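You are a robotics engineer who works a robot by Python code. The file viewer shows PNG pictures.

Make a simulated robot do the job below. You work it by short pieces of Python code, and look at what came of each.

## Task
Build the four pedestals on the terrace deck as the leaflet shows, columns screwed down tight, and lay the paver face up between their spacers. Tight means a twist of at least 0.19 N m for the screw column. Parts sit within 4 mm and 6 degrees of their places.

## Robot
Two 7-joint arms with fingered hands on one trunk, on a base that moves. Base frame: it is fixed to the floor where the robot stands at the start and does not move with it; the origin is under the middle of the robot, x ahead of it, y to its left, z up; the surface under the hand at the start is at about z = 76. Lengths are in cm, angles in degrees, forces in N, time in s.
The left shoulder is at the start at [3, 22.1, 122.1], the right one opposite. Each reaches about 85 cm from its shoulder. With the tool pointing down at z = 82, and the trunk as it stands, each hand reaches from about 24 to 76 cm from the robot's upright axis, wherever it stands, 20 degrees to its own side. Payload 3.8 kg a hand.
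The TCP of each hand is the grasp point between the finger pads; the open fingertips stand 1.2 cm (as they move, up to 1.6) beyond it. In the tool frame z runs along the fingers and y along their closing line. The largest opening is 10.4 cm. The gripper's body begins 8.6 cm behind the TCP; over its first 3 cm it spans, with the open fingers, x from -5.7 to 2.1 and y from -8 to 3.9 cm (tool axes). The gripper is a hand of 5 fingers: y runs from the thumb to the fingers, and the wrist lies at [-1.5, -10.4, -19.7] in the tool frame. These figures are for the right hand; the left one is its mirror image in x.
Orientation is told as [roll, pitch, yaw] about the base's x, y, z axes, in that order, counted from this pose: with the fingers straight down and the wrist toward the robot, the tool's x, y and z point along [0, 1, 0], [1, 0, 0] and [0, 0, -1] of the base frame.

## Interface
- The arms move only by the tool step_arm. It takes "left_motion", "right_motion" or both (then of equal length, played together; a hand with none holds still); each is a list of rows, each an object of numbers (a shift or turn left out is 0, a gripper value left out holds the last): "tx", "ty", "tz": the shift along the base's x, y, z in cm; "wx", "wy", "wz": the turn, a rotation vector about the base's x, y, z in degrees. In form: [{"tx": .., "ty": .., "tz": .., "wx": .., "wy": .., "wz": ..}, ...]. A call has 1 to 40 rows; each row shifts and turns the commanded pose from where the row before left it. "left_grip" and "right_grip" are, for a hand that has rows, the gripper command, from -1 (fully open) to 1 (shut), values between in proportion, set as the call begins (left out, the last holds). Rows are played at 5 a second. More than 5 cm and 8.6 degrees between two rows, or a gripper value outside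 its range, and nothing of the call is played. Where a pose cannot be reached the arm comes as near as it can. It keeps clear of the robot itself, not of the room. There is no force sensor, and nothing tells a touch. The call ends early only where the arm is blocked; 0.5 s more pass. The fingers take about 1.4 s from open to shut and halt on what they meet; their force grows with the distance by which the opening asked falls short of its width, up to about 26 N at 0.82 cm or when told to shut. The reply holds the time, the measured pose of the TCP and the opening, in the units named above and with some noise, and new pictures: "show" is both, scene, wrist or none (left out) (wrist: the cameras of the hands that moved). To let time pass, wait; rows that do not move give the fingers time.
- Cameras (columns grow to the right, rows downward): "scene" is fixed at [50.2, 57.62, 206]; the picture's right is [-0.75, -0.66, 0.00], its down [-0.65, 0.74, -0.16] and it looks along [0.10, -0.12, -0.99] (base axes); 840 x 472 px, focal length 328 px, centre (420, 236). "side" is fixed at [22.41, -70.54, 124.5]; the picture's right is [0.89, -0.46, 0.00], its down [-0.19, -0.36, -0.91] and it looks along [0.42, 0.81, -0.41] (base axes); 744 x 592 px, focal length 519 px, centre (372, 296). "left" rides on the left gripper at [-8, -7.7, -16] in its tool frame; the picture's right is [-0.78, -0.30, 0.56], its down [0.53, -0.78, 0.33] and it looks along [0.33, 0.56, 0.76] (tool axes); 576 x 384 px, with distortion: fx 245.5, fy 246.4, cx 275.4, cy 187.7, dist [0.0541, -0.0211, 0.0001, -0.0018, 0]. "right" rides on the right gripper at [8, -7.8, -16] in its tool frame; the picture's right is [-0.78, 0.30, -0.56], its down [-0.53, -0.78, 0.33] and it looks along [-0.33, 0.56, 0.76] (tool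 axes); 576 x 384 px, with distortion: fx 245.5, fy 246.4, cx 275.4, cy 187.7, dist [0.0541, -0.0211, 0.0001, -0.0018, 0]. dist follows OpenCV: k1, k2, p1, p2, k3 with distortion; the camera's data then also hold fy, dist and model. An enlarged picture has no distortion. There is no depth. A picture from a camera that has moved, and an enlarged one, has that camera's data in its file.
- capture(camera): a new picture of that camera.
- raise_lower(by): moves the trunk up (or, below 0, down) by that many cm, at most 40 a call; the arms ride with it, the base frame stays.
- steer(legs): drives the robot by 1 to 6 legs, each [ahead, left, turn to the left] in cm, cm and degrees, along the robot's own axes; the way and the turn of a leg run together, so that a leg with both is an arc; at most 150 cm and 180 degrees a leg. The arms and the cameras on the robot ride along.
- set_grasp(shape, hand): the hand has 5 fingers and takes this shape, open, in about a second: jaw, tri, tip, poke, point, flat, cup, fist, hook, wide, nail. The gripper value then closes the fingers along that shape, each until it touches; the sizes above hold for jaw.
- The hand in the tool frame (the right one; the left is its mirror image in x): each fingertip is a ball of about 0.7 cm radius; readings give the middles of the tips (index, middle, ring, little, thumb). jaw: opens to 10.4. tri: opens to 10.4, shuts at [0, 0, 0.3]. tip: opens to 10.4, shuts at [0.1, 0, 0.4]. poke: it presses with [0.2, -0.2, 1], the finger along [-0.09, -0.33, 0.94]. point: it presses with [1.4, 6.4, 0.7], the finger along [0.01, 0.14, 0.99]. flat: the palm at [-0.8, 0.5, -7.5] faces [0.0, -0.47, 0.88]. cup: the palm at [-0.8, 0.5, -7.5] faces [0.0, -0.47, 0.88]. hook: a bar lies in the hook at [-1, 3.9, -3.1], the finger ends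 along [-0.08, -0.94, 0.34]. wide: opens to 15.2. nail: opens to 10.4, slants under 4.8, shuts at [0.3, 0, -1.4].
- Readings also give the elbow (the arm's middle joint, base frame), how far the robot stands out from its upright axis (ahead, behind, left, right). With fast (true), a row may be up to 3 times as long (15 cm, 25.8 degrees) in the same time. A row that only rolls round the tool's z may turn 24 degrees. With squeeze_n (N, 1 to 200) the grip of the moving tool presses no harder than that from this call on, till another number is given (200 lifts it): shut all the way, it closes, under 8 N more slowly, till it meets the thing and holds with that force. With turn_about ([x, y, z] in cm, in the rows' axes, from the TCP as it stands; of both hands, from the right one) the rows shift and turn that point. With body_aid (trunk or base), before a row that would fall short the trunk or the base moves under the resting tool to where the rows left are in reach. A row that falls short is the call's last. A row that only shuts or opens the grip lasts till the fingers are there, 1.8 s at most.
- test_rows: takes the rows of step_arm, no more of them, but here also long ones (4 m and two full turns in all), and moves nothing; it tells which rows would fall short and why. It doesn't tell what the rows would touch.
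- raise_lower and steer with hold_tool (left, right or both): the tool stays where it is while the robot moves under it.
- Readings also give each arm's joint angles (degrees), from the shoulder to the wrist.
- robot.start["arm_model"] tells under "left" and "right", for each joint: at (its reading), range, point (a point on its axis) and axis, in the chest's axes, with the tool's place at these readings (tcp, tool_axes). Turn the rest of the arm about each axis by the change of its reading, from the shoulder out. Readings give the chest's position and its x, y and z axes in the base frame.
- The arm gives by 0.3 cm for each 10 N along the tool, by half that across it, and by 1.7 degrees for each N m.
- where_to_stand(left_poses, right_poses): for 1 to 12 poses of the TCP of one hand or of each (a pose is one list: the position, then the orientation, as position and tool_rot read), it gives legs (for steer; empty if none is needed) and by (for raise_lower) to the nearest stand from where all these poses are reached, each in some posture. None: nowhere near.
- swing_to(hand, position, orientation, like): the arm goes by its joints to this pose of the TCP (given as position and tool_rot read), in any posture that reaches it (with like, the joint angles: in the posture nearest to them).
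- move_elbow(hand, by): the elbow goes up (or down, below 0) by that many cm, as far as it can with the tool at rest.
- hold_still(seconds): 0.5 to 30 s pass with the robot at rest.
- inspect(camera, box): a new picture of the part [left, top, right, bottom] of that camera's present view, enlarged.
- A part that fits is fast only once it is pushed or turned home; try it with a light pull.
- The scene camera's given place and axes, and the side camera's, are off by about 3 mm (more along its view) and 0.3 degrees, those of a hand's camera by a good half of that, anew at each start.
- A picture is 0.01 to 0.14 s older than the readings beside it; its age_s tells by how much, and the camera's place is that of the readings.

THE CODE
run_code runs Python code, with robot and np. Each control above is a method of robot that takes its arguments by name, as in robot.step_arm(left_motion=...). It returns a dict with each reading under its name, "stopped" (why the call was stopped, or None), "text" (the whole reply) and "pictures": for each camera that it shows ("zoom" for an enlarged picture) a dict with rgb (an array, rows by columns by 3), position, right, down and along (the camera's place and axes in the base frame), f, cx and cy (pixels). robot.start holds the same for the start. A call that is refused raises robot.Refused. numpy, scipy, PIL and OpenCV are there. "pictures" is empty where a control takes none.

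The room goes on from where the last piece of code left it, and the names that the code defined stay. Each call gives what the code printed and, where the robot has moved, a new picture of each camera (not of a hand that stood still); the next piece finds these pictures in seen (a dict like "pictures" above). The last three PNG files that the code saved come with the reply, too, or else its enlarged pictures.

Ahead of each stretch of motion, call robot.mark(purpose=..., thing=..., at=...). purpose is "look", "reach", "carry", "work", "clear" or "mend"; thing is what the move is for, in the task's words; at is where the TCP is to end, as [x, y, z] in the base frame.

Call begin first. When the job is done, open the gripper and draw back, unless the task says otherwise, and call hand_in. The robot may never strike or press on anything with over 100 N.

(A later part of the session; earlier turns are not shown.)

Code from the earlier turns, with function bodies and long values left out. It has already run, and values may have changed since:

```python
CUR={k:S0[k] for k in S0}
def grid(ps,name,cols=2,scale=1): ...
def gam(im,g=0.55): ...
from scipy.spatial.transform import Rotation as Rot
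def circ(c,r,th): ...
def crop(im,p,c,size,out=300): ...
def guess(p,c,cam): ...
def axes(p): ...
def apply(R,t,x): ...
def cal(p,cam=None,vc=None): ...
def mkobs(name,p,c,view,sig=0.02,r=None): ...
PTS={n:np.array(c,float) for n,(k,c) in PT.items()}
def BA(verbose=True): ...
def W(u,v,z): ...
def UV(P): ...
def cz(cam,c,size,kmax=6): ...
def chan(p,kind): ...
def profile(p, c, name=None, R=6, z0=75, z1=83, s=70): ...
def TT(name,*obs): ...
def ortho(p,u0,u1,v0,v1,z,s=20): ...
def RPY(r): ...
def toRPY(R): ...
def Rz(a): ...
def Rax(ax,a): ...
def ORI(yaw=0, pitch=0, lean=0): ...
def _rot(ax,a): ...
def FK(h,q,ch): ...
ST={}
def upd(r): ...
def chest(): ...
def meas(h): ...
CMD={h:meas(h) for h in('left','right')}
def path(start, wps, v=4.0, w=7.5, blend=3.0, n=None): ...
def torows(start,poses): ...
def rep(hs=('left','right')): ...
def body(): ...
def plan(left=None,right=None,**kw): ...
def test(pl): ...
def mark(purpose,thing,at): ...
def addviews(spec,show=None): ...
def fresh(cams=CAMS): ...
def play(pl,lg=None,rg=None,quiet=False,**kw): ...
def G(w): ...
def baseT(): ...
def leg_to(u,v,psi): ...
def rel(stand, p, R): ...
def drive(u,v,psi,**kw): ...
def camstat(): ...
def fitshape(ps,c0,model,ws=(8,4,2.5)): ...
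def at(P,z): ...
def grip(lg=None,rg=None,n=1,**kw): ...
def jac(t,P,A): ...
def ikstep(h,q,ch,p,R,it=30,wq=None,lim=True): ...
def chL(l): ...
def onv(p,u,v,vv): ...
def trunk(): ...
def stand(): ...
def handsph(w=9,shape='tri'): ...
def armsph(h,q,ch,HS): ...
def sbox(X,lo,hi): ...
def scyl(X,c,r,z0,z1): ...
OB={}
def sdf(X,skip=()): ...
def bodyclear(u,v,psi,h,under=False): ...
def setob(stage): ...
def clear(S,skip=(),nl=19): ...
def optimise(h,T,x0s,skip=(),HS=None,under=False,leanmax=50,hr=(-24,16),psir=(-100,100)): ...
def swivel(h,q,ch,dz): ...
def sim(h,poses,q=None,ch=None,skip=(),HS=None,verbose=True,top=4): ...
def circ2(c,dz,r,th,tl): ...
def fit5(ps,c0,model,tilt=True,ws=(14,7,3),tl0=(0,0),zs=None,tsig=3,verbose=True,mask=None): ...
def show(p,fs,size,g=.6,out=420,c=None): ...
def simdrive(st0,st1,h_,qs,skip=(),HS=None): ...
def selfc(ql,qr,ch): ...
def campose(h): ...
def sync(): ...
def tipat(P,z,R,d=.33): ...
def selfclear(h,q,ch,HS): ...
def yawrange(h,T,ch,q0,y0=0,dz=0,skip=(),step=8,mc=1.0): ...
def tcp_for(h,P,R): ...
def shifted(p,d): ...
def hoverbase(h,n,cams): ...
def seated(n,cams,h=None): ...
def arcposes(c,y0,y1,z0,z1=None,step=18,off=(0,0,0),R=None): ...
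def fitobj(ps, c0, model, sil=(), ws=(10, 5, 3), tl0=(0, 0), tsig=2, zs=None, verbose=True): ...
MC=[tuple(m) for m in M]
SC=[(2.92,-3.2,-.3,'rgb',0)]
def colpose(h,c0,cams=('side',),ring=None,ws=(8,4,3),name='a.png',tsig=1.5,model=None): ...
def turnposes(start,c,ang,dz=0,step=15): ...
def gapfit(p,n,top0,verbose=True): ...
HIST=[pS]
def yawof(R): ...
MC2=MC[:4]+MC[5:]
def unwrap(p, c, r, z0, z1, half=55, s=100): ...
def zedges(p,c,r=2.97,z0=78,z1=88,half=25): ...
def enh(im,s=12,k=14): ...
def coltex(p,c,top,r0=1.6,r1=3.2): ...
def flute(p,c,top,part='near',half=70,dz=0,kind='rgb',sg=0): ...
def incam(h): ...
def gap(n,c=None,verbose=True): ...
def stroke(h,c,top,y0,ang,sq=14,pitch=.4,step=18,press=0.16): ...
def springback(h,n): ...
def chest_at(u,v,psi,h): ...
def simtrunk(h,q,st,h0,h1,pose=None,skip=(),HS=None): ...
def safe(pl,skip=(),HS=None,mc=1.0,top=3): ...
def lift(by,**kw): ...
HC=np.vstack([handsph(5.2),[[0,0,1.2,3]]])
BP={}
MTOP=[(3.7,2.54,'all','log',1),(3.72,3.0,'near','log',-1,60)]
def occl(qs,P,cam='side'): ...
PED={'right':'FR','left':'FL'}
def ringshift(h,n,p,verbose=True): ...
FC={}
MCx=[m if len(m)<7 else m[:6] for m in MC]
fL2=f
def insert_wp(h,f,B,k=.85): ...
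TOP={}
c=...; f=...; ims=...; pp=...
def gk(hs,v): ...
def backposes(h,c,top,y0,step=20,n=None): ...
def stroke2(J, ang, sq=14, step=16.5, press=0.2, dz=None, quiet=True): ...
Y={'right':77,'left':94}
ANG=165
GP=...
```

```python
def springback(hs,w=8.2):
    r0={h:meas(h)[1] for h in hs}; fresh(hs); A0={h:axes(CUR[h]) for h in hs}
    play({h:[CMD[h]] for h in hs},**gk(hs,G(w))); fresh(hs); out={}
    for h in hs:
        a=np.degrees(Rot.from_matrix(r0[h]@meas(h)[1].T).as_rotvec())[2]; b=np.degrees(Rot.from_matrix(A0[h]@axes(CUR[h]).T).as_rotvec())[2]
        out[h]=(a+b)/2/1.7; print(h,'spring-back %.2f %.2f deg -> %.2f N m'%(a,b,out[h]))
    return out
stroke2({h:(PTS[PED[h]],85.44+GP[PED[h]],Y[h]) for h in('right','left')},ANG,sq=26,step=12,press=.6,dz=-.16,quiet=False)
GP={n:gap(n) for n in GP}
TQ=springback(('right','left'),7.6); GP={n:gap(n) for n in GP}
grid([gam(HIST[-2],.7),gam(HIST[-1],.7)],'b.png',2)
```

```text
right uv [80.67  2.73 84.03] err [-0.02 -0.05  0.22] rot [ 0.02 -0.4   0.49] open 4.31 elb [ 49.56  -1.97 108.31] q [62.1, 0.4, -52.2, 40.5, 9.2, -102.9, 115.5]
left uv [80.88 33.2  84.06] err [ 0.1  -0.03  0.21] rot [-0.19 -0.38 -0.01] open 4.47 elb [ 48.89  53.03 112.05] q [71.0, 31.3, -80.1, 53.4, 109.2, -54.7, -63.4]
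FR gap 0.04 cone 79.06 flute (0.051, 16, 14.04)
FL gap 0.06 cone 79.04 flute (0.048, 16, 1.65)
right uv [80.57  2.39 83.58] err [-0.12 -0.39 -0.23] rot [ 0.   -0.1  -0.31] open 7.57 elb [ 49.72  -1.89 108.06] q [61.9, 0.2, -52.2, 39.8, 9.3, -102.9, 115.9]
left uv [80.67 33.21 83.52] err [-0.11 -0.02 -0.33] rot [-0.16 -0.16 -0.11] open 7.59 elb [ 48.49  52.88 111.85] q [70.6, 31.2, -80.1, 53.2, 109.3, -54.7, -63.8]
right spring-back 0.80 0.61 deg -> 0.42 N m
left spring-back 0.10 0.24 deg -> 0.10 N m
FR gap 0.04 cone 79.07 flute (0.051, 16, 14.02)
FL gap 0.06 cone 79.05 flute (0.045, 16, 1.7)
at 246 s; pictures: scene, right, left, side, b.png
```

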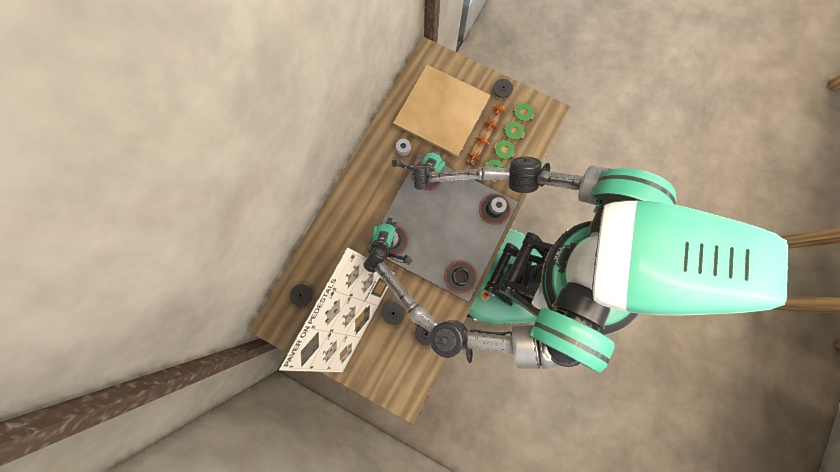

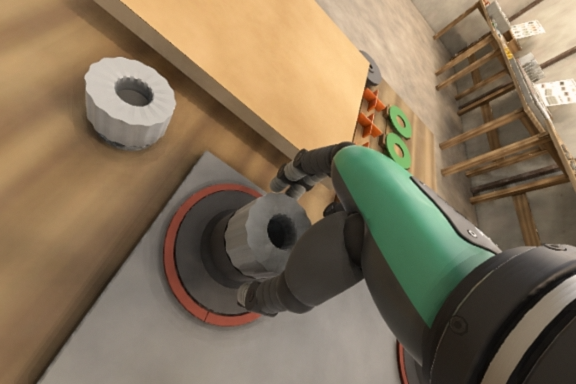

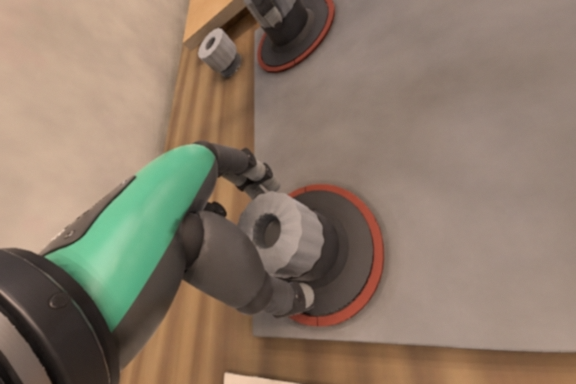

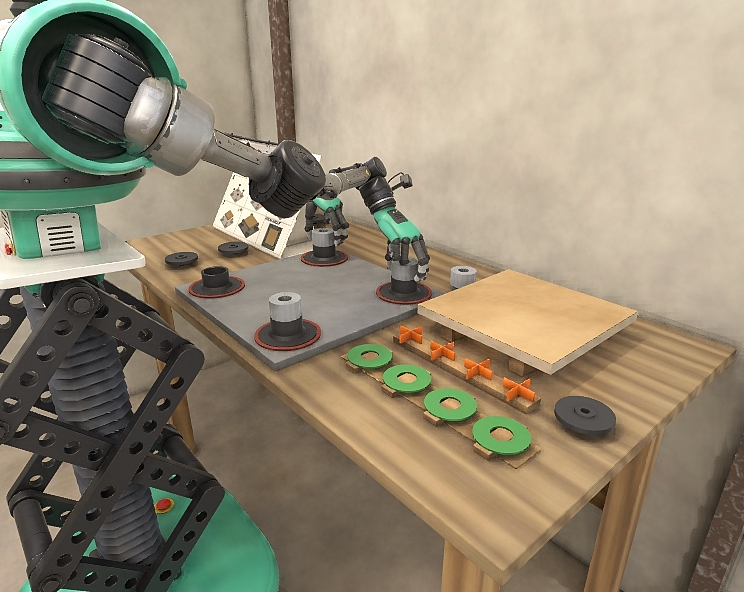

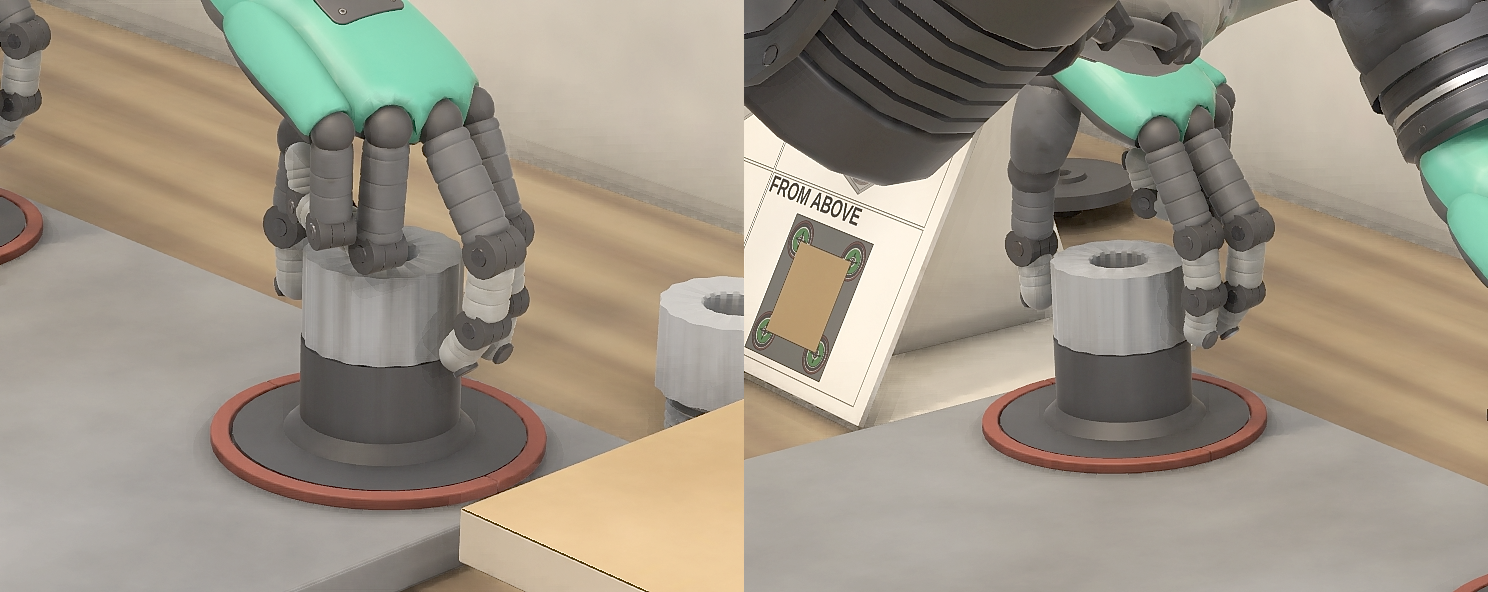

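```python
def stroke3(J,ang,press=.75):
    hs=list(J); n=int(np.ceil(max((J[h][2]-yawof(CMD[h][1]))%360 for h in hs)/20))+1
    play({h:backposes(h,*J[h],n=n) for h in hs},quiet=True)
    play({h:[CMD[h]] for h in hs},**gk(hs,1),squeeze_n=26,quiet=True)
    pl={}
    for h in hs:
        p,R=CMD[h]; pre=[(p-[0,0,press*a],R) for a in(.5,1)]; pl[h]=pre+turnposes(pre[-1],J[h][0],-ang,-.02,10)
    play(pl); print([ST[h+'_fingertips'] for h in hs])
stroke3({'right':(PTS['FR'],85.65,10),'left':(PTS['FL'],85.65,25)},80)
GP={n:gap(n) for n in GP}
TQ=springback(('right','left'),8.2); GP={n:gap(n) for n in GP}
grid([gam(HIST[-2],.7),gam(HIST[-1],.7)],'b.png',2)
```

```text
right uv [80.54  2.78 84.  ] err [-0.21 -0.01  0.17] rot [ 0.24 -0.66  0.59] open 4.47 elb [ 48.34  -6.36 105.97] q [57.2, 9.7, -56.6, 58.6, 10.5, -99.7, 104.3]
left uv [80.93 33.19 84.09] err [ 0.1  -0.07  0.26] rot [ 0.01 -0.36  0.19] open 4.32 elb [ 46.75  55.56 111.79] q [69.0, 36.8, -79.8, 65.5, 95.5, -44.9, -37.1]
[[[1.04, 3.14, 0.41], [-0.9, 3.08, 0.24], [-2.58, -0.38, -6.59], [-3.74, -0.63, -7.07], [-0.08, -3.32, 0.35]], [[-1.09, 2.79, 0.42], [0.96, 2.88, 0.28], [2.4, -0.45, -6.56], [3.7, -0.64, -7.1], [0.08, -3.64, 0.28]]]
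FR gap 0.04 cone 79.07 flute (0.048, 16, 6.82)
FL gap 0.03 cone 79.13 flute (0.048, 16, 12.17)
right uv [80.4   2.45 83.52] err [-0.35 -0.34 -0.31] rot [-0.25 -0.2  -0.21] open 7.97 elb [ 47.95  -6.66 105.55] q [57.1, 9.5, -56.8, 57.8, 10.4, -99.8, 104.8]
left uv [80.97 33.21 83.51] err [ 0.14 -0.04 -0.32] rot [-0.16 -0.11 -0.31] open 8.16 elb [ 46.97  55.14 111.56] q [68.3, 36.4, -79.4, 64.6, 96.4, -45.1, -38.7]
right spring-back 0.80 0.74 deg -> 0.45 N m
left spring-back 0.50 0.54 deg -> 0.31 N m
FR gap 0.05 cone 79.07 flute (0.051, 16, 6.84)
FL gap 0.03 cone 79.13 flute (0.046, 16, 12.28)
at 254 s; pictures: scene, right, left, side, b.png
```

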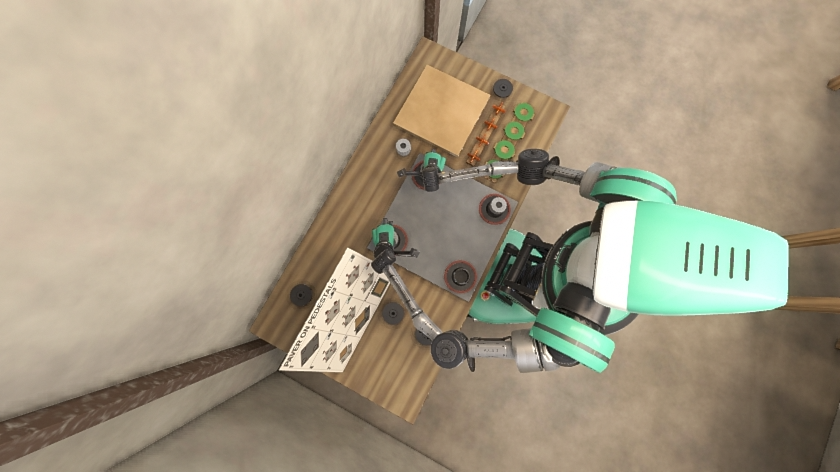

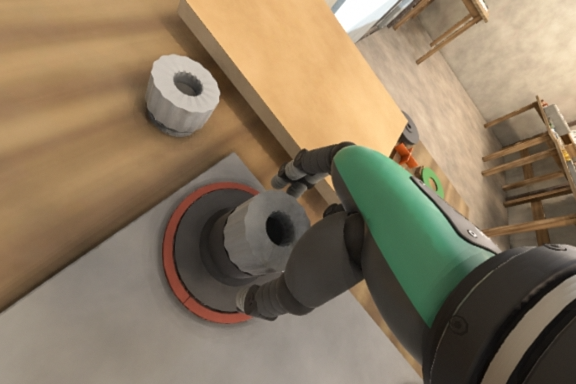

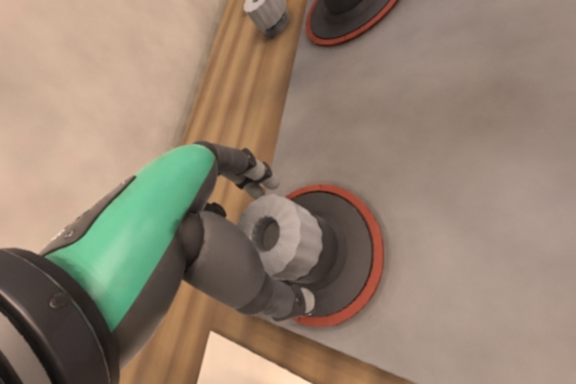

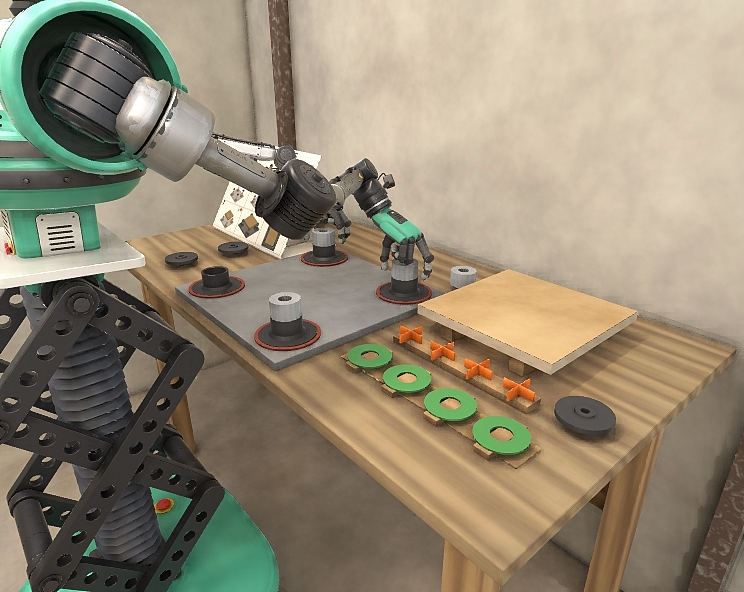

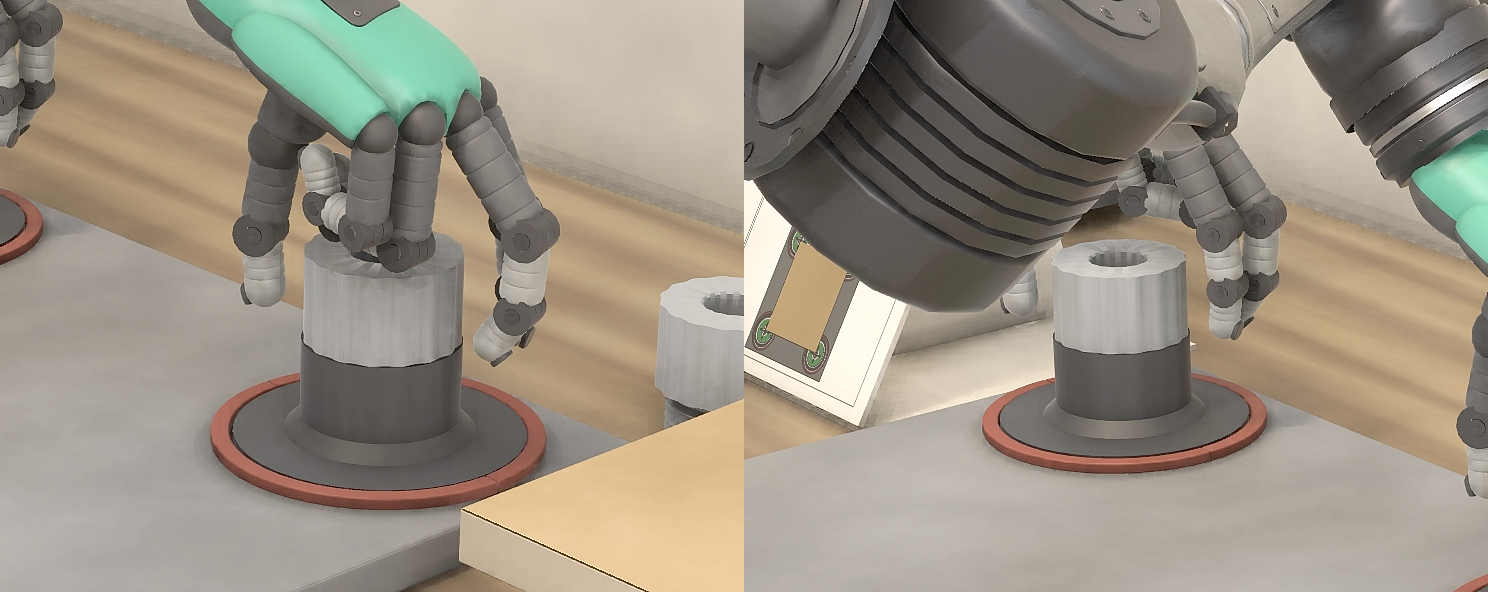

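```python
stroke3({'left':(PTS['FL'],85.8,10)},55,press=1.25)
gap('FL'); TQ=springback(('left',),8.2); gap('FL')
grid([gam(HIST[-2],.7),gam(HIST[-1],.7)],'b.png',2)
```

```text
Traceback (most recent call last):
  File "code77", line 1, in <module>
    stroke3({'left':(PTS['FL'],85.8,10)},55,press=1.25)
    ~~~~~~~^^^^^^^^^^^^^^^^^^^^^^^^^^^^^^^^^^^^^^^^^^^^
  File "code76", line 3, in stroke3
    play({h:backposes(h,*J[h],n=n) for h in hs},quiet=True)
    ~~~~^^^^^^^^^^^^^^^^^^^^^^^^^^^^^^^^^^^^^^^^^^^^^^^^^^^
  File "code23", line 7, in play
    r=robot.step_arm(**a,**kw); upd(r)
Refused: row 2 steps farther than a row can; nothing moved
at 254 s; pictures: scene, side
```

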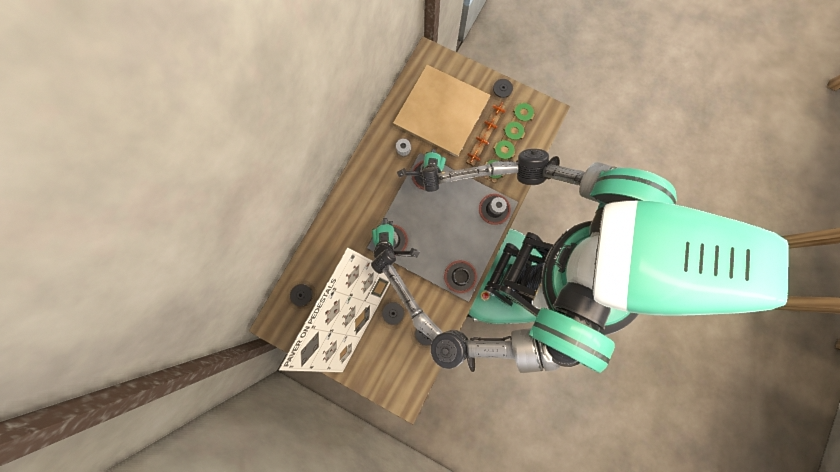

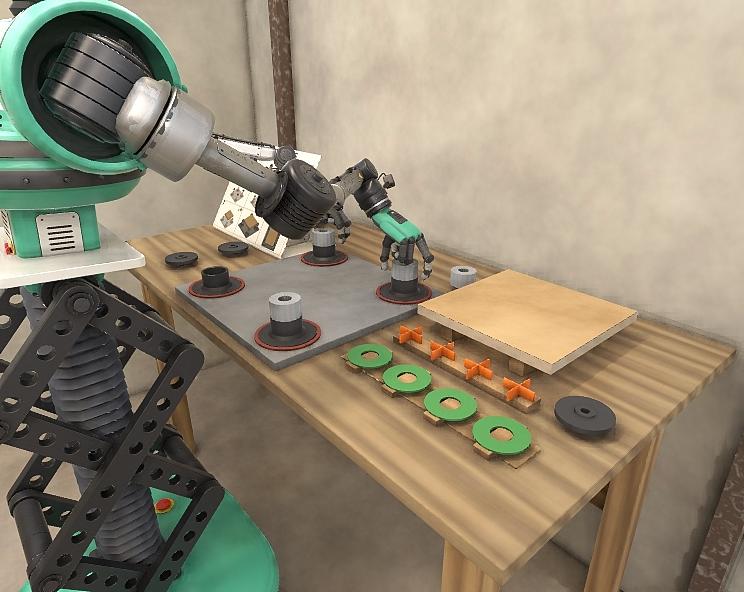

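```python
def stroke3(J,ang,press=.75):
    hs=list(J); n=int(np.ceil(max((J[h][2]-yawof(CMD[h][1]))%360 for h in hs)/20))+1
    n=max(n,max(int(np.ceil(np.linalg.norm(backposes(h,*J[h],n=n)[-1][0]-CMD[h][0])/.15))+1 for h in hs))
    play({h:backposes(h,*J[h],n=n) for h in hs},quiet=True)
    play({h:[CMD[h]] for h in hs},**gk(hs,1),squeeze_n=26,quiet=True)
    pl={}
    for h in hs:
        p,R=CMD[h]; pre=[(p-[0,0,press*a],R) for a in(.4,.75,1)]; pl[h]=pre+turnposes(pre[-1],J[h][0],-ang,-.02,10)
    play(pl); print([ST[h+'_fingertips'] for h in hs])
stroke3({'left':(PTS['FL'],85.8,10)},55,press=1.25)
gap('FL'); TQ=springback(('left',),8.2); gap('FL')
grid([gam(HIST[-2],.7),gam(HIST[-1],.7)],'b.png',2)
```

```text
left uv [81.07 33.4  84.22] err [0.21 0.13 0.74] rot [-0.28 -0.28  0.59] open 4.4 elb [ 46.63  56.61 112.78] q [71.9, 39.3, -86.0, 70.8, 88.3, -38.6, -18.2]
[[[-0.88, 3.0, 0.4], [1.03, 2.79, 0.35], [2.54, -0.41, -6.44], [3.6, -0.52, -7.08], [-1.14, -3.4, 0.23]]]
FL gap 0.03 cone 79.08 flute (0.05, 16, 21.75)
left uv [80.84 33.29 83.25] err [-0.01  0.02 -0.23] rot [-0.14  0.   -0.41] open 8.11 elb [ 46.74  56.25 112.52] q [71.2, 39.0, -86.2, 70.4, 88.7, -38.4, -19.6]
left spring-back 1.00 0.94 deg -> 0.57 N m
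FL gap 0.03 cone 79.09 flute (0.05, 16, 21.46)
at 263 s; pictures: scene, left, side, b.png
```

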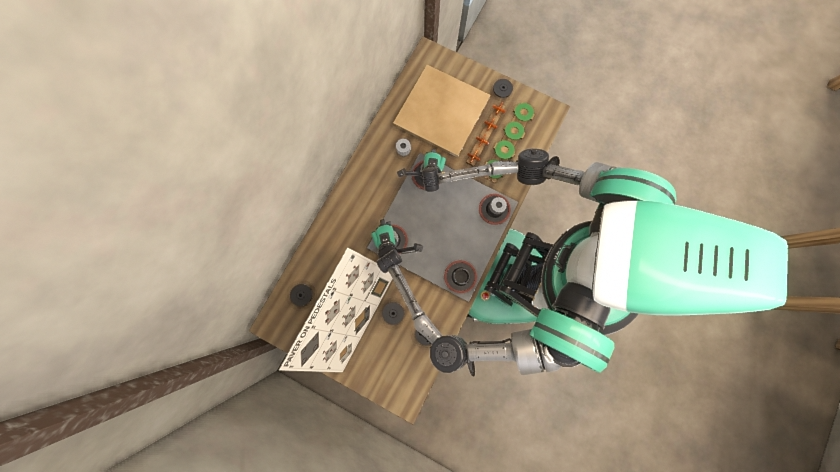

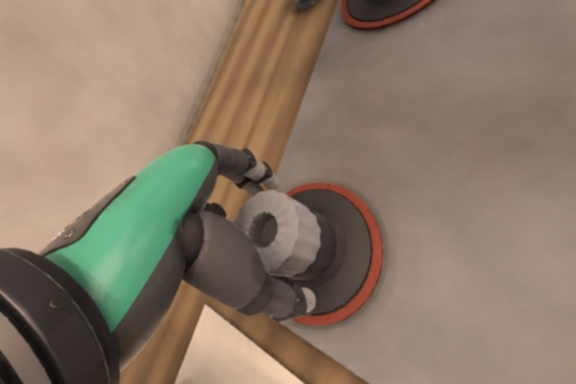

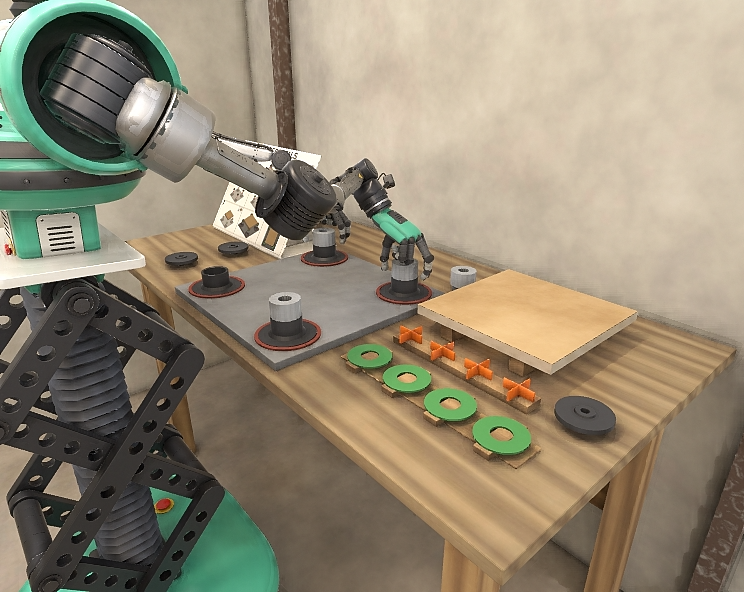

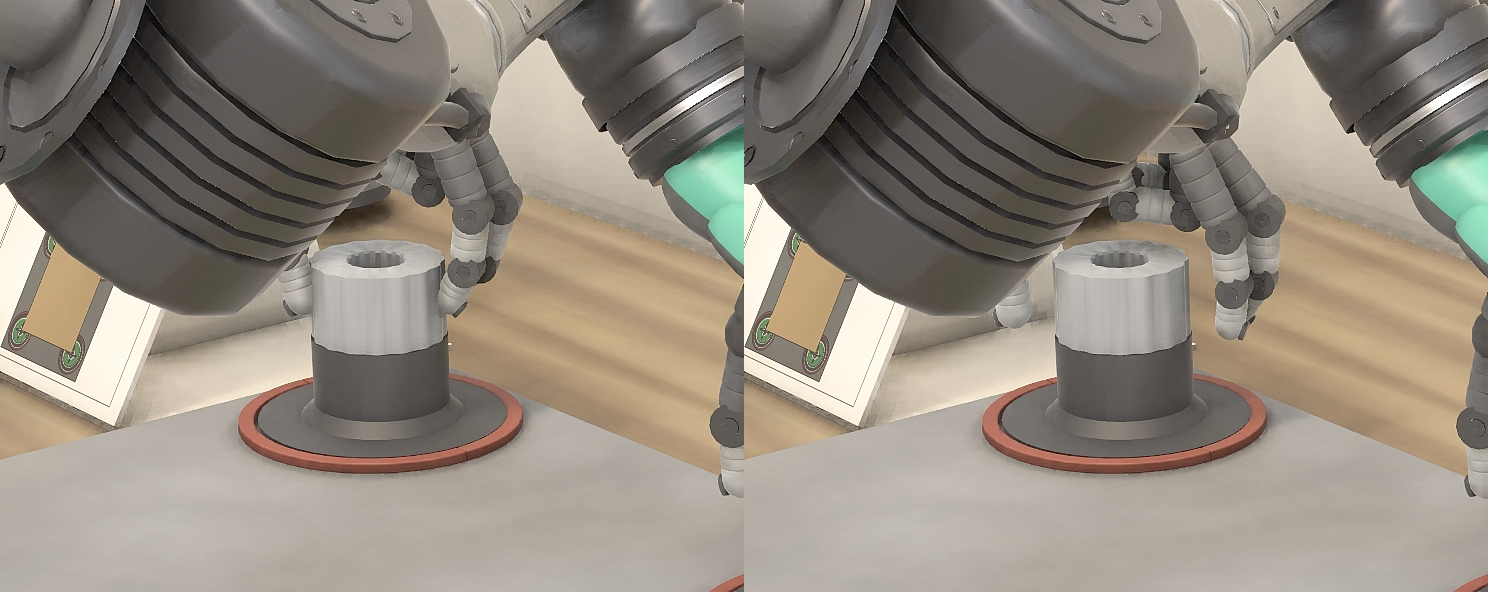

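```python
for n in('FR','FL'): OB[n]=(UV(PTS[n]),3.2,77,85.5)
mark('clear','screw columns',CMD['right'][0]+[0,0,6])
pl=plan(right=[(CMD['right'][0]+[0,0,4.5],None),(W(85,1,89.5),ORI(-35)),(W(90,-1.5,89),ORI(5))],left=[(CMD['left'][0]+[0,0,4.5],None),(W(76,33,91),ORI(-25)),(W(69,35,92),ORI(0))],w=8.3)
assert safe(pl,skip=('FR','FL'),HS=handsph(8.2))
q=simtrunk('right',sim('right',pl['right'],verbose=False),stand(),0,-8); g=at(PTS['c2'],80.45)+.15*ORI(5)[:,1]
P2=path(pl['right'][-1],[(g+[0,0,6],None),(g,None)],v=2.5); sim('right',P2,q,chest_at(*stand(),-8),skip=('c2',),HS=handsph(8.2))
assert sim.last['err']<.1
play(pl); mark('reach','screw column',g); lift(-8)
play(plan(right=[(g+[0,0,6],None),(g,None)],v=2.5)); grip(rg=1,squeeze_n=14)
```

```text
left err 0.0 q [ 77.  59. -89. 120.  40. -67.  72.] margin 24 j4 el [ 41.  64. 117.] [('leaf', (4.3, 21, 0)), ('wedge', (7.8, 19, 0)), ('deck', (10.5, 27, 0))]
right err 0.0 q [ 64.  25. -55.  57.  44. -56.  21.] margin 11 j6 el [ 48. -14. 110.] [('c2', (6.5, 37, 11)), ('paver', (7.0, 37, 0)), ('deck', (11.5, 27, 0))]
trunk right err 0.0 [ 72.  33. -51.  74.  45. -70.  26.] [ 51. -18. 103.] [('FR', (3.9, 29)), ('c2', (6.8, 33)), ('paver', (9.7, 29))]
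right err 0.0 q [ 72.  22. -53.  48.  45. -54.  16.] margin 44 j2 el [ 52. -12. 102.] [('paver', (2.0, 44, 5)), ('FR', (4.4, 29, 0)), ('deck', (6.5, 27, 5)), ('table', (8.5, 27, 5))]
left uv [69.04 34.99 91.75] err [ 0.04 -0.01 -0.25] rot [-0.3  -0.2   0.09] open 8.11 elb [ 40.81  63.77 116.43] q [75.3, 59.0, -88.4, 119.6, 39.2, -66.7, 71.5]
right uv [89.65 -1.65 88.62] err [-0.35 -0.15 -0.38] rot [-0.13  0.29 -0.11] open 7.97 elb [ 48.47 -13.98 109.68] q [63.3, 25.4, -54.5, 57.0, 43.2, -56.2, 21.4]
base uv [20.69 18.49] head 0.19 chest [ 22.36  18.2  114.05] bow 8.9 [-21.5, 24.2] [76.4, 36.4, 53.4, 43.8] t 267.4
right uv [94.13 -2.65 80.04] err [-0.57 -0.33 -0.41] rot [ 0.    0.   -0.31] open 7.97 elb [ 51.87 -12.31 102.23] q [71.3, 20.8, -53.4, 45.9, 45.0, -53.1, 15.1]
right uv [94.13 -2.66 80.  ] err [-0.57 -0.34 -0.45] rot [ 0.    0.   -0.31] open 5.21 elb [ 51.78 -12.   102.14] q [71.4, 20.8, -53.4, 45.8, 45.0, -53.0, 15.1]
right tips [[0.87, 3.43, 0.41], [-0.93, 3.37, 0.4], [-2.44, -0.72, -5.83], [-3.61, -0.76, -6.4], [0.03, -3.17, 0.34]]
at 271 s; pictures: scene, right, left, side
```

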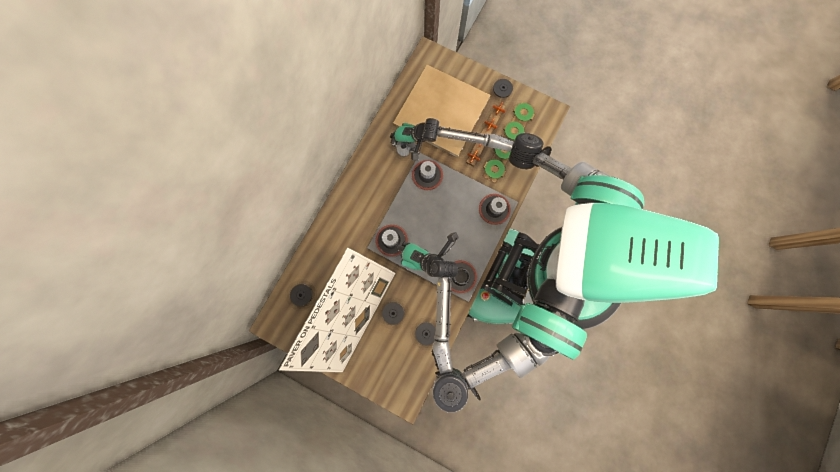

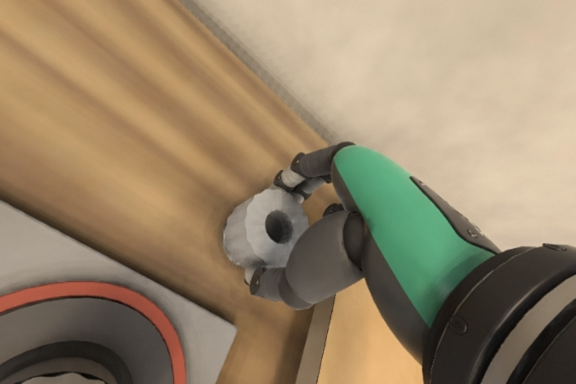

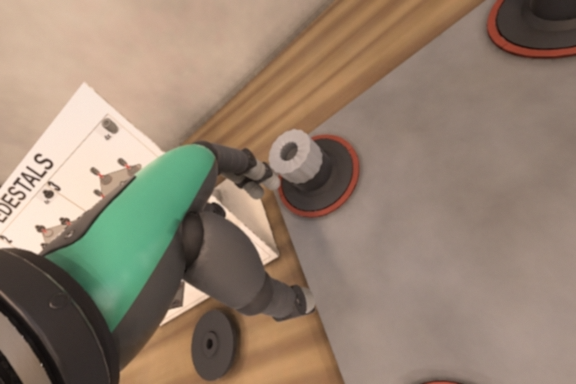

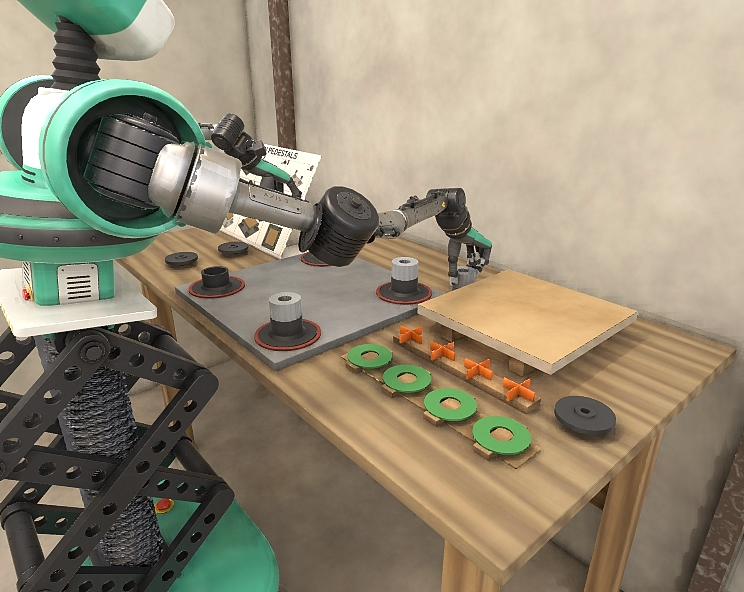

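```python
sync(); OB.pop('c2')
s3=(10.5,48.7,0); mark('carry','screw column',at(PTS['NL'],86))
pl=plan(right=[(CMD['right'][0]+[0,0,6],None),(W(90,-2,92),None),(W(72,0,92.5),ORI(30))],v=3.5)
assert safe(pl,HS=HC); play(pl)
q={h:simtrunk(h,ST[h+'_joint angles'],stand(),-8,8,HS=HC) for h in CMD}
lift(16); sync()
pl=plan(right=[(rel(s3,W(54,33,91.5),ORI(65)))],left=[rel(s3,W(53,68,91),ORI(0))],w=8.3)
assert safe(pl,HS=HC); qq={h:sim(h,pl[h],verbose=False) for h in pl}; simdrive(stand(),s3,8,qq,HS=HC)
play(pl); drive(*s3)
```

```text
right err 0.0 q [ 57.  59. -44. 117.  64. -71.  18.] margin 27 j4 el [ 40. -28. 104.] [('FR', (2.6, 46, 6)), ('paver', (2.8, 44, 0)), ('table', (7.4, 46, 0))]
right uv [72.17  0.13 92.61] err [0.17 0.13 0.11] rot [-0.02 -0.36  0.09] open 4.99 elb [ 40.   -27.82 103.96] q [57.9, 58.8, -45.0, 116.8, 64.2, -70.5, 17.8]
trunk left err 0.0 [ 67.  52. -95. 106.  32. -57.  75.] [ 40.  62. 122.] [('FL', (6.4, 33)), ('leaf', (9.5, 43)), ('wedge', (10.9, 42))]
trunk right err 0.0 [ 42.  49. -57.  95.  54. -50.  10.] [ 37. -24. 115.] [('FR', (4.3, 46)), ('paver', (9.8, 46)), ('deck', (14.8, 46))]
base uv [20.69 18.49] head 0.19 chest [ 18.3  18.2 130.4] bow 1.1 [-37.5, 8.2] [58.1, 36.4, 50.5, 50.8] t 276.1
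left err 0.0 q [ 64.  64. -96. 120.  24. -58.  80.] margin 23 j4 el [ 36.  65. 123.] [('FL', (7.5, 46, 0)), ('NL', (10.0, 46, 5)), ('leaf', (10.6, 43, 0))]
right err 0.0 q [ 41.  56. -60. 102.  80. -49. -32.] margin 41 j4 el [ 35. -27. 117.] [('FR', (5.6, 46, 0)), ('NR', (8.8, 46, 5)), ('paver', (10.5, 46, 0))]
drive [ 5.3 36.3  8.8 49.3] [('r:NL', (5.4, 46, np.float64(1.0))), ('r:NR', (8.3, 46, np.float64(0.14))), ('l:h3', (8.4, 46, np.float64(0.64))), ('l:h2', (9.7, 46, np.float64(0.57)))]
left uv [63.16 37.92 91.15] err [ 0.03 -0.01  0.15] rot [ 0.1  0.  -0.3] open 8.11 elb [ 36.22  65.3  122.73] q [63.0, 63.8, -95.2, 120.5, 23.9, -58.3, 79.2]
right uv [64.35  2.9  91.68] err [ 0.1  -0.03  0.18] rot [ 0.06 -0.58 -0.  ] open 4.99 elb [ 35.09 -26.8  116.9 ] q [40.2, 56.0, -59.3, 103.2, 79.5, -49.3, -31.6]
base uv [10.66 48.54] head -0.51 chest [  8.41  48.33 130.3 ] bow 1.1 [-37.4, 8.2] [50.1, 37.2, 53.6, 52.7] t 280.6
left uv [53.28 67.86 91.02] err [ 0.04 -0.05 -0.08] rot [-0.03  0.01 -0.04] open 8.11 elb [ 26.51  95.78 123.02] q [62.8, 63.9, -95.1, 120.7, 23.7, -58.4, 79.8]
right uv [54.24 32.75 91.63] err [ 0.02  0.02 -0.03] rot [-0.03 -0.04  0.  ] open 4.94 elb [ 24.82   3.5  116.71] q [40.2, 56.0, -59.3, 103.2, 79.5, -49.3, -31.5]
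at 281 s; pictures: scene, right, left, side
```

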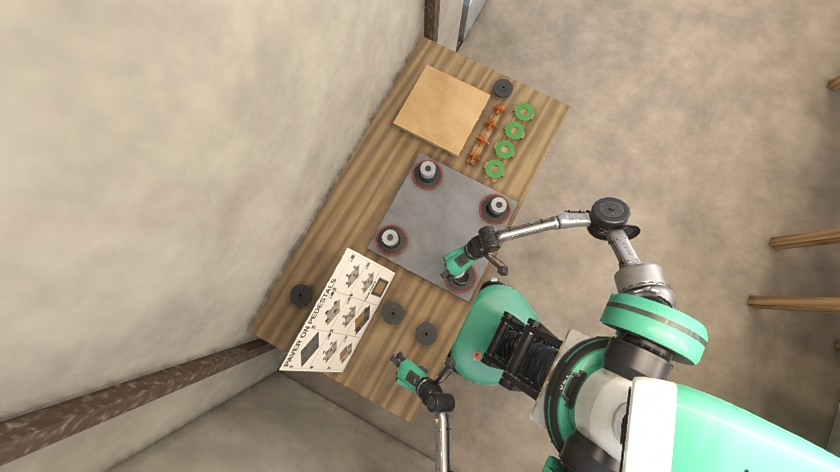

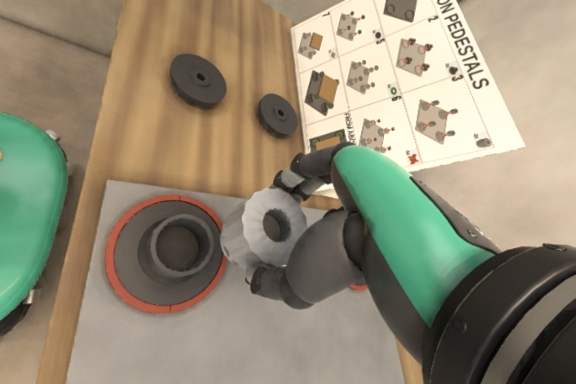

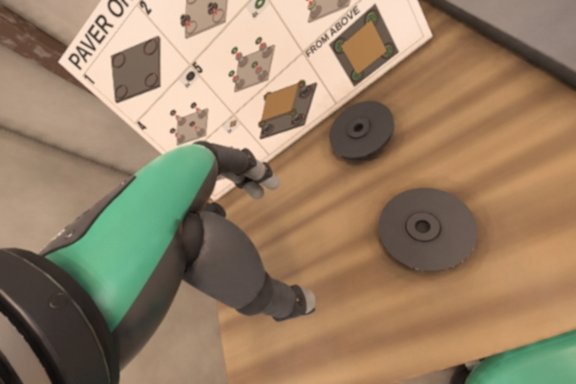

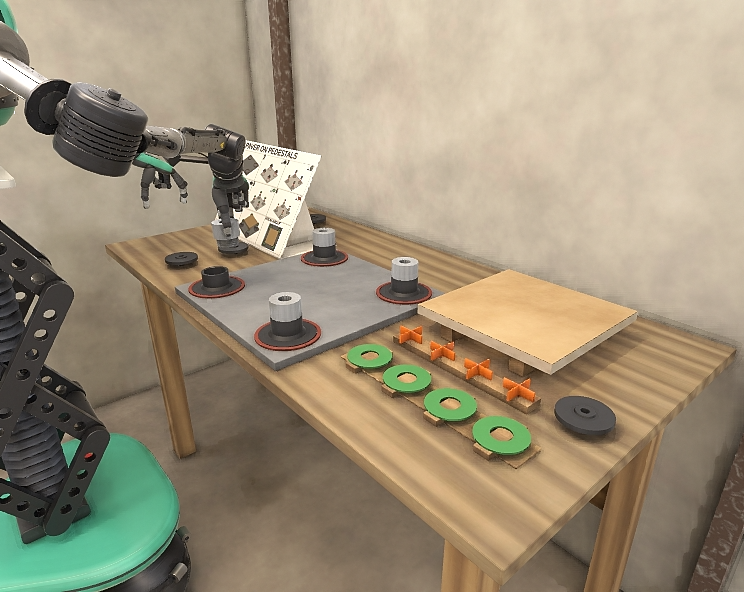

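```python
h='right'; n='NL'; B=BP['NL']; R=ORI(160); off=R@[0.1,0.1,0]
pl=plan(right=[(at(B,89)-off,ORI(150)),(at(B,86.8)-off,R)],w=8.4); assert safe(pl,skip=('NL',))
q=sim(h,turnposes(pl[h][-1],B,-220,-1.5),sim(h,pl[h],verbose=False),skip=('NL',)); print(min(selfc(ST['left_joint angles'],a,chest()) for a in sim.last['qs']),abs(np.diff(sim.last['qs'],axis=0)).max())
play(pl); fresh(); camstat()
c=CMD[h][0]+CMD[h][1]@[0.1,0.1,-1.35]; pp=[ringshift(h,n,cz(h,c-[0,0,2.5],13)),cz('side',c-[0,0,2.5],13)]
f=fitobj(pp,c,MC,SC,ws=(14,7,3),tsig=1.5,zs=.3); print('bottom - base',UV(f['c']-5.25*f['ax']-B),'in hand',CMD[h][1].T@(f['c']-CMD[h][0]))
grid([show(p,[f,dict(c=B,tl=(0,0),model=MTOP)],13,g=.8,out=480,c=c-[0,0,3]) for p in pp],'a.png',2)
```

```text
right err 0.0 q [  55.   30.  -73.   70.   92.  -98. -123.] margin 17 j6 el [ 34.  14. 115.] [('deck', (12.6, 27, 12)), ('table', (14.8, 27, 12)), ('h3', (18.8, 43, 12))]
right err 0.0 q [  13.   18.  -44.  103.  -16. -106.   98.] margin 8 j6 el [ 20.  19. 103.] [('deck', (11.1, 27, 15)), ('table', (13.3, 27, 15)), ('h3', (16.9, 33, 5)), ('wedge', (19.3, 33, 11))]
10.752448844547303 26.84530987969942
right uv [50.24 33.66 86.99] err [-0.11  0.2   0.19] rot [ 0.19 -0.07 -0.21] open 4.94 elb [ 33.52  14.23 114.76] q [53.8, 30.0, -71.6, 70.1, 91.6, -98.2, -123.6]
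right ring shift [-0.28  0.05  0.  ] 62 83
uv [49.97 33.22 88.23] tilt [ 0.87 -1.44] inl 468 588
bottom - base [-0.12 -0.1   4.63] in hand [ 0.35  0.27 -1.43]
at 283 s; pictures: scene, right, side, a.png
```

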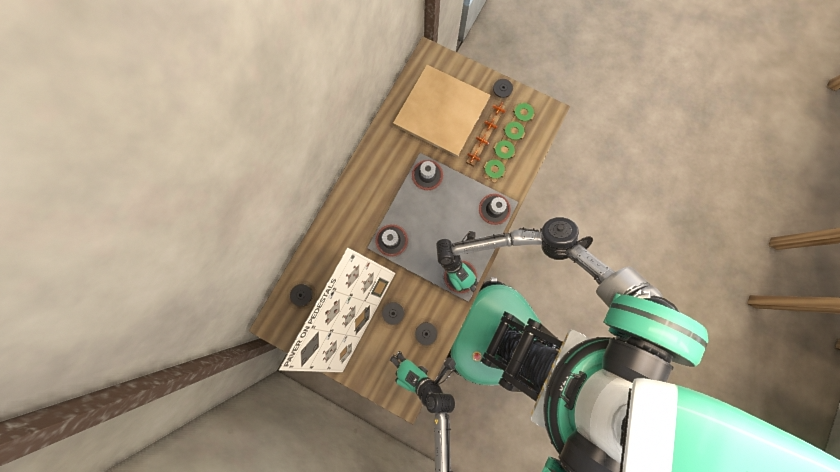

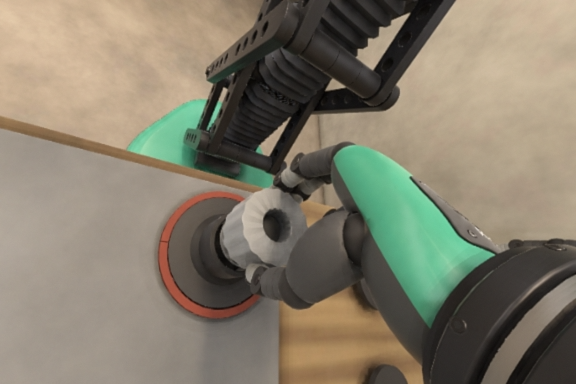

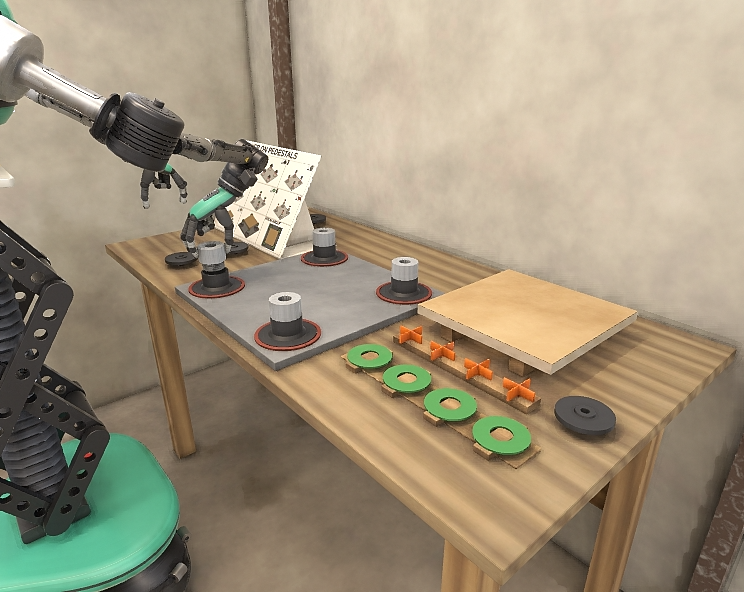

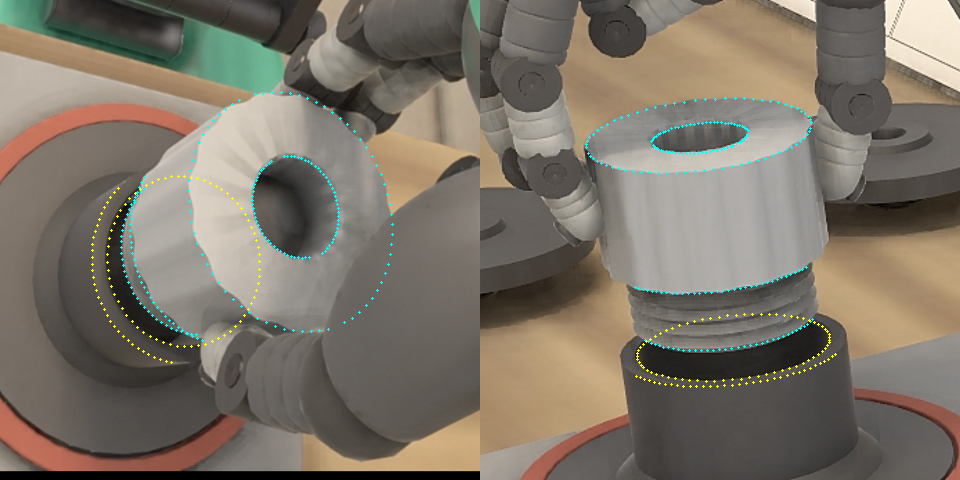

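```python
play(plan(right=insert_wp(h,f,B),v=.5,blend=0)); fresh()
c=at(B,87.1); pp=[ringshift(h,n,cz(h,c-[0,0,2.5],13),False),cz('side',c-[0,0,2.5],13)]; f2=fitobj(pp,c,MC2,SC,ws=(12,6,3))
assert f2['c'][2]<87.3
mark('work','screw column',CMD['right'][0]-[0,0,1.6])
play({h:turnposes(CMD[h],B,-220,-.4*220/360,16)}); g=gap(n)
assert g is not None and g<1.5
for k in range(5):
    stroke2({h:(PTS[n],85.44+g,160)},220,step=18,quiet=k!=4); g2=gap(n)
    if g2 is None or abs(g-g2-.244)>.1: print('check',k); g=g2 or g; break
    g=g2
grid([gam(HIST[-1],.7)],'b.png',1); print(ST['clock'])
```

```text
right uv [50.48 33.75 85.77] err [-0.06  0.15  0.35] rot [ 0.11 -0.04 -0.  ] open 4.94 elb [ 34.35  15.06 114.55] q [53.8, 27.3, -72.3, 65.2, 90.9, -98.5, -125.2]
uv [50.21 33.31 87.12] tilt [-0.26 -0.09] inl 427 539
right uv [49.71 33.4  85.48] err [-0.12 -0.05  0.31] rot [-0.11  0.19  0.2 ] open 4.98 elb [ 18.09  20.07 102.65] q [9.0, 16.3, -41.1, 104.6, -20.7, -104.7, 94.9]
NL gap 1.39 cone 79.12 flute (0.05, 16, 16.61)
NL gap 1.16 cone 79.11 flute (0.053, 16, 0.95)
NL gap 0.91 cone 79.12 flute (0.054, 16, 8.7)
NL gap 0.67 cone 79.13 flute (0.053, 16, 14.62)
NL gap 0.44 cone 79.13 flute (0.054, 16, 19.93)
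right uv [50.42 33.24 84.57] err [ 0.04 -0.03  0.18] rot [-0.01 -0.58 -0.01] open 4.8 elb [ 20.56  18.17 103.33] q [14.5, 20.3, -46.5, 101.9, -13.1, -104.8, 100.5]
NL gap 0.20 cone 79.17 flute (0.049, 16, 3.92)
335.7
at 336 s; pictures: scene, right, side, b.png
```

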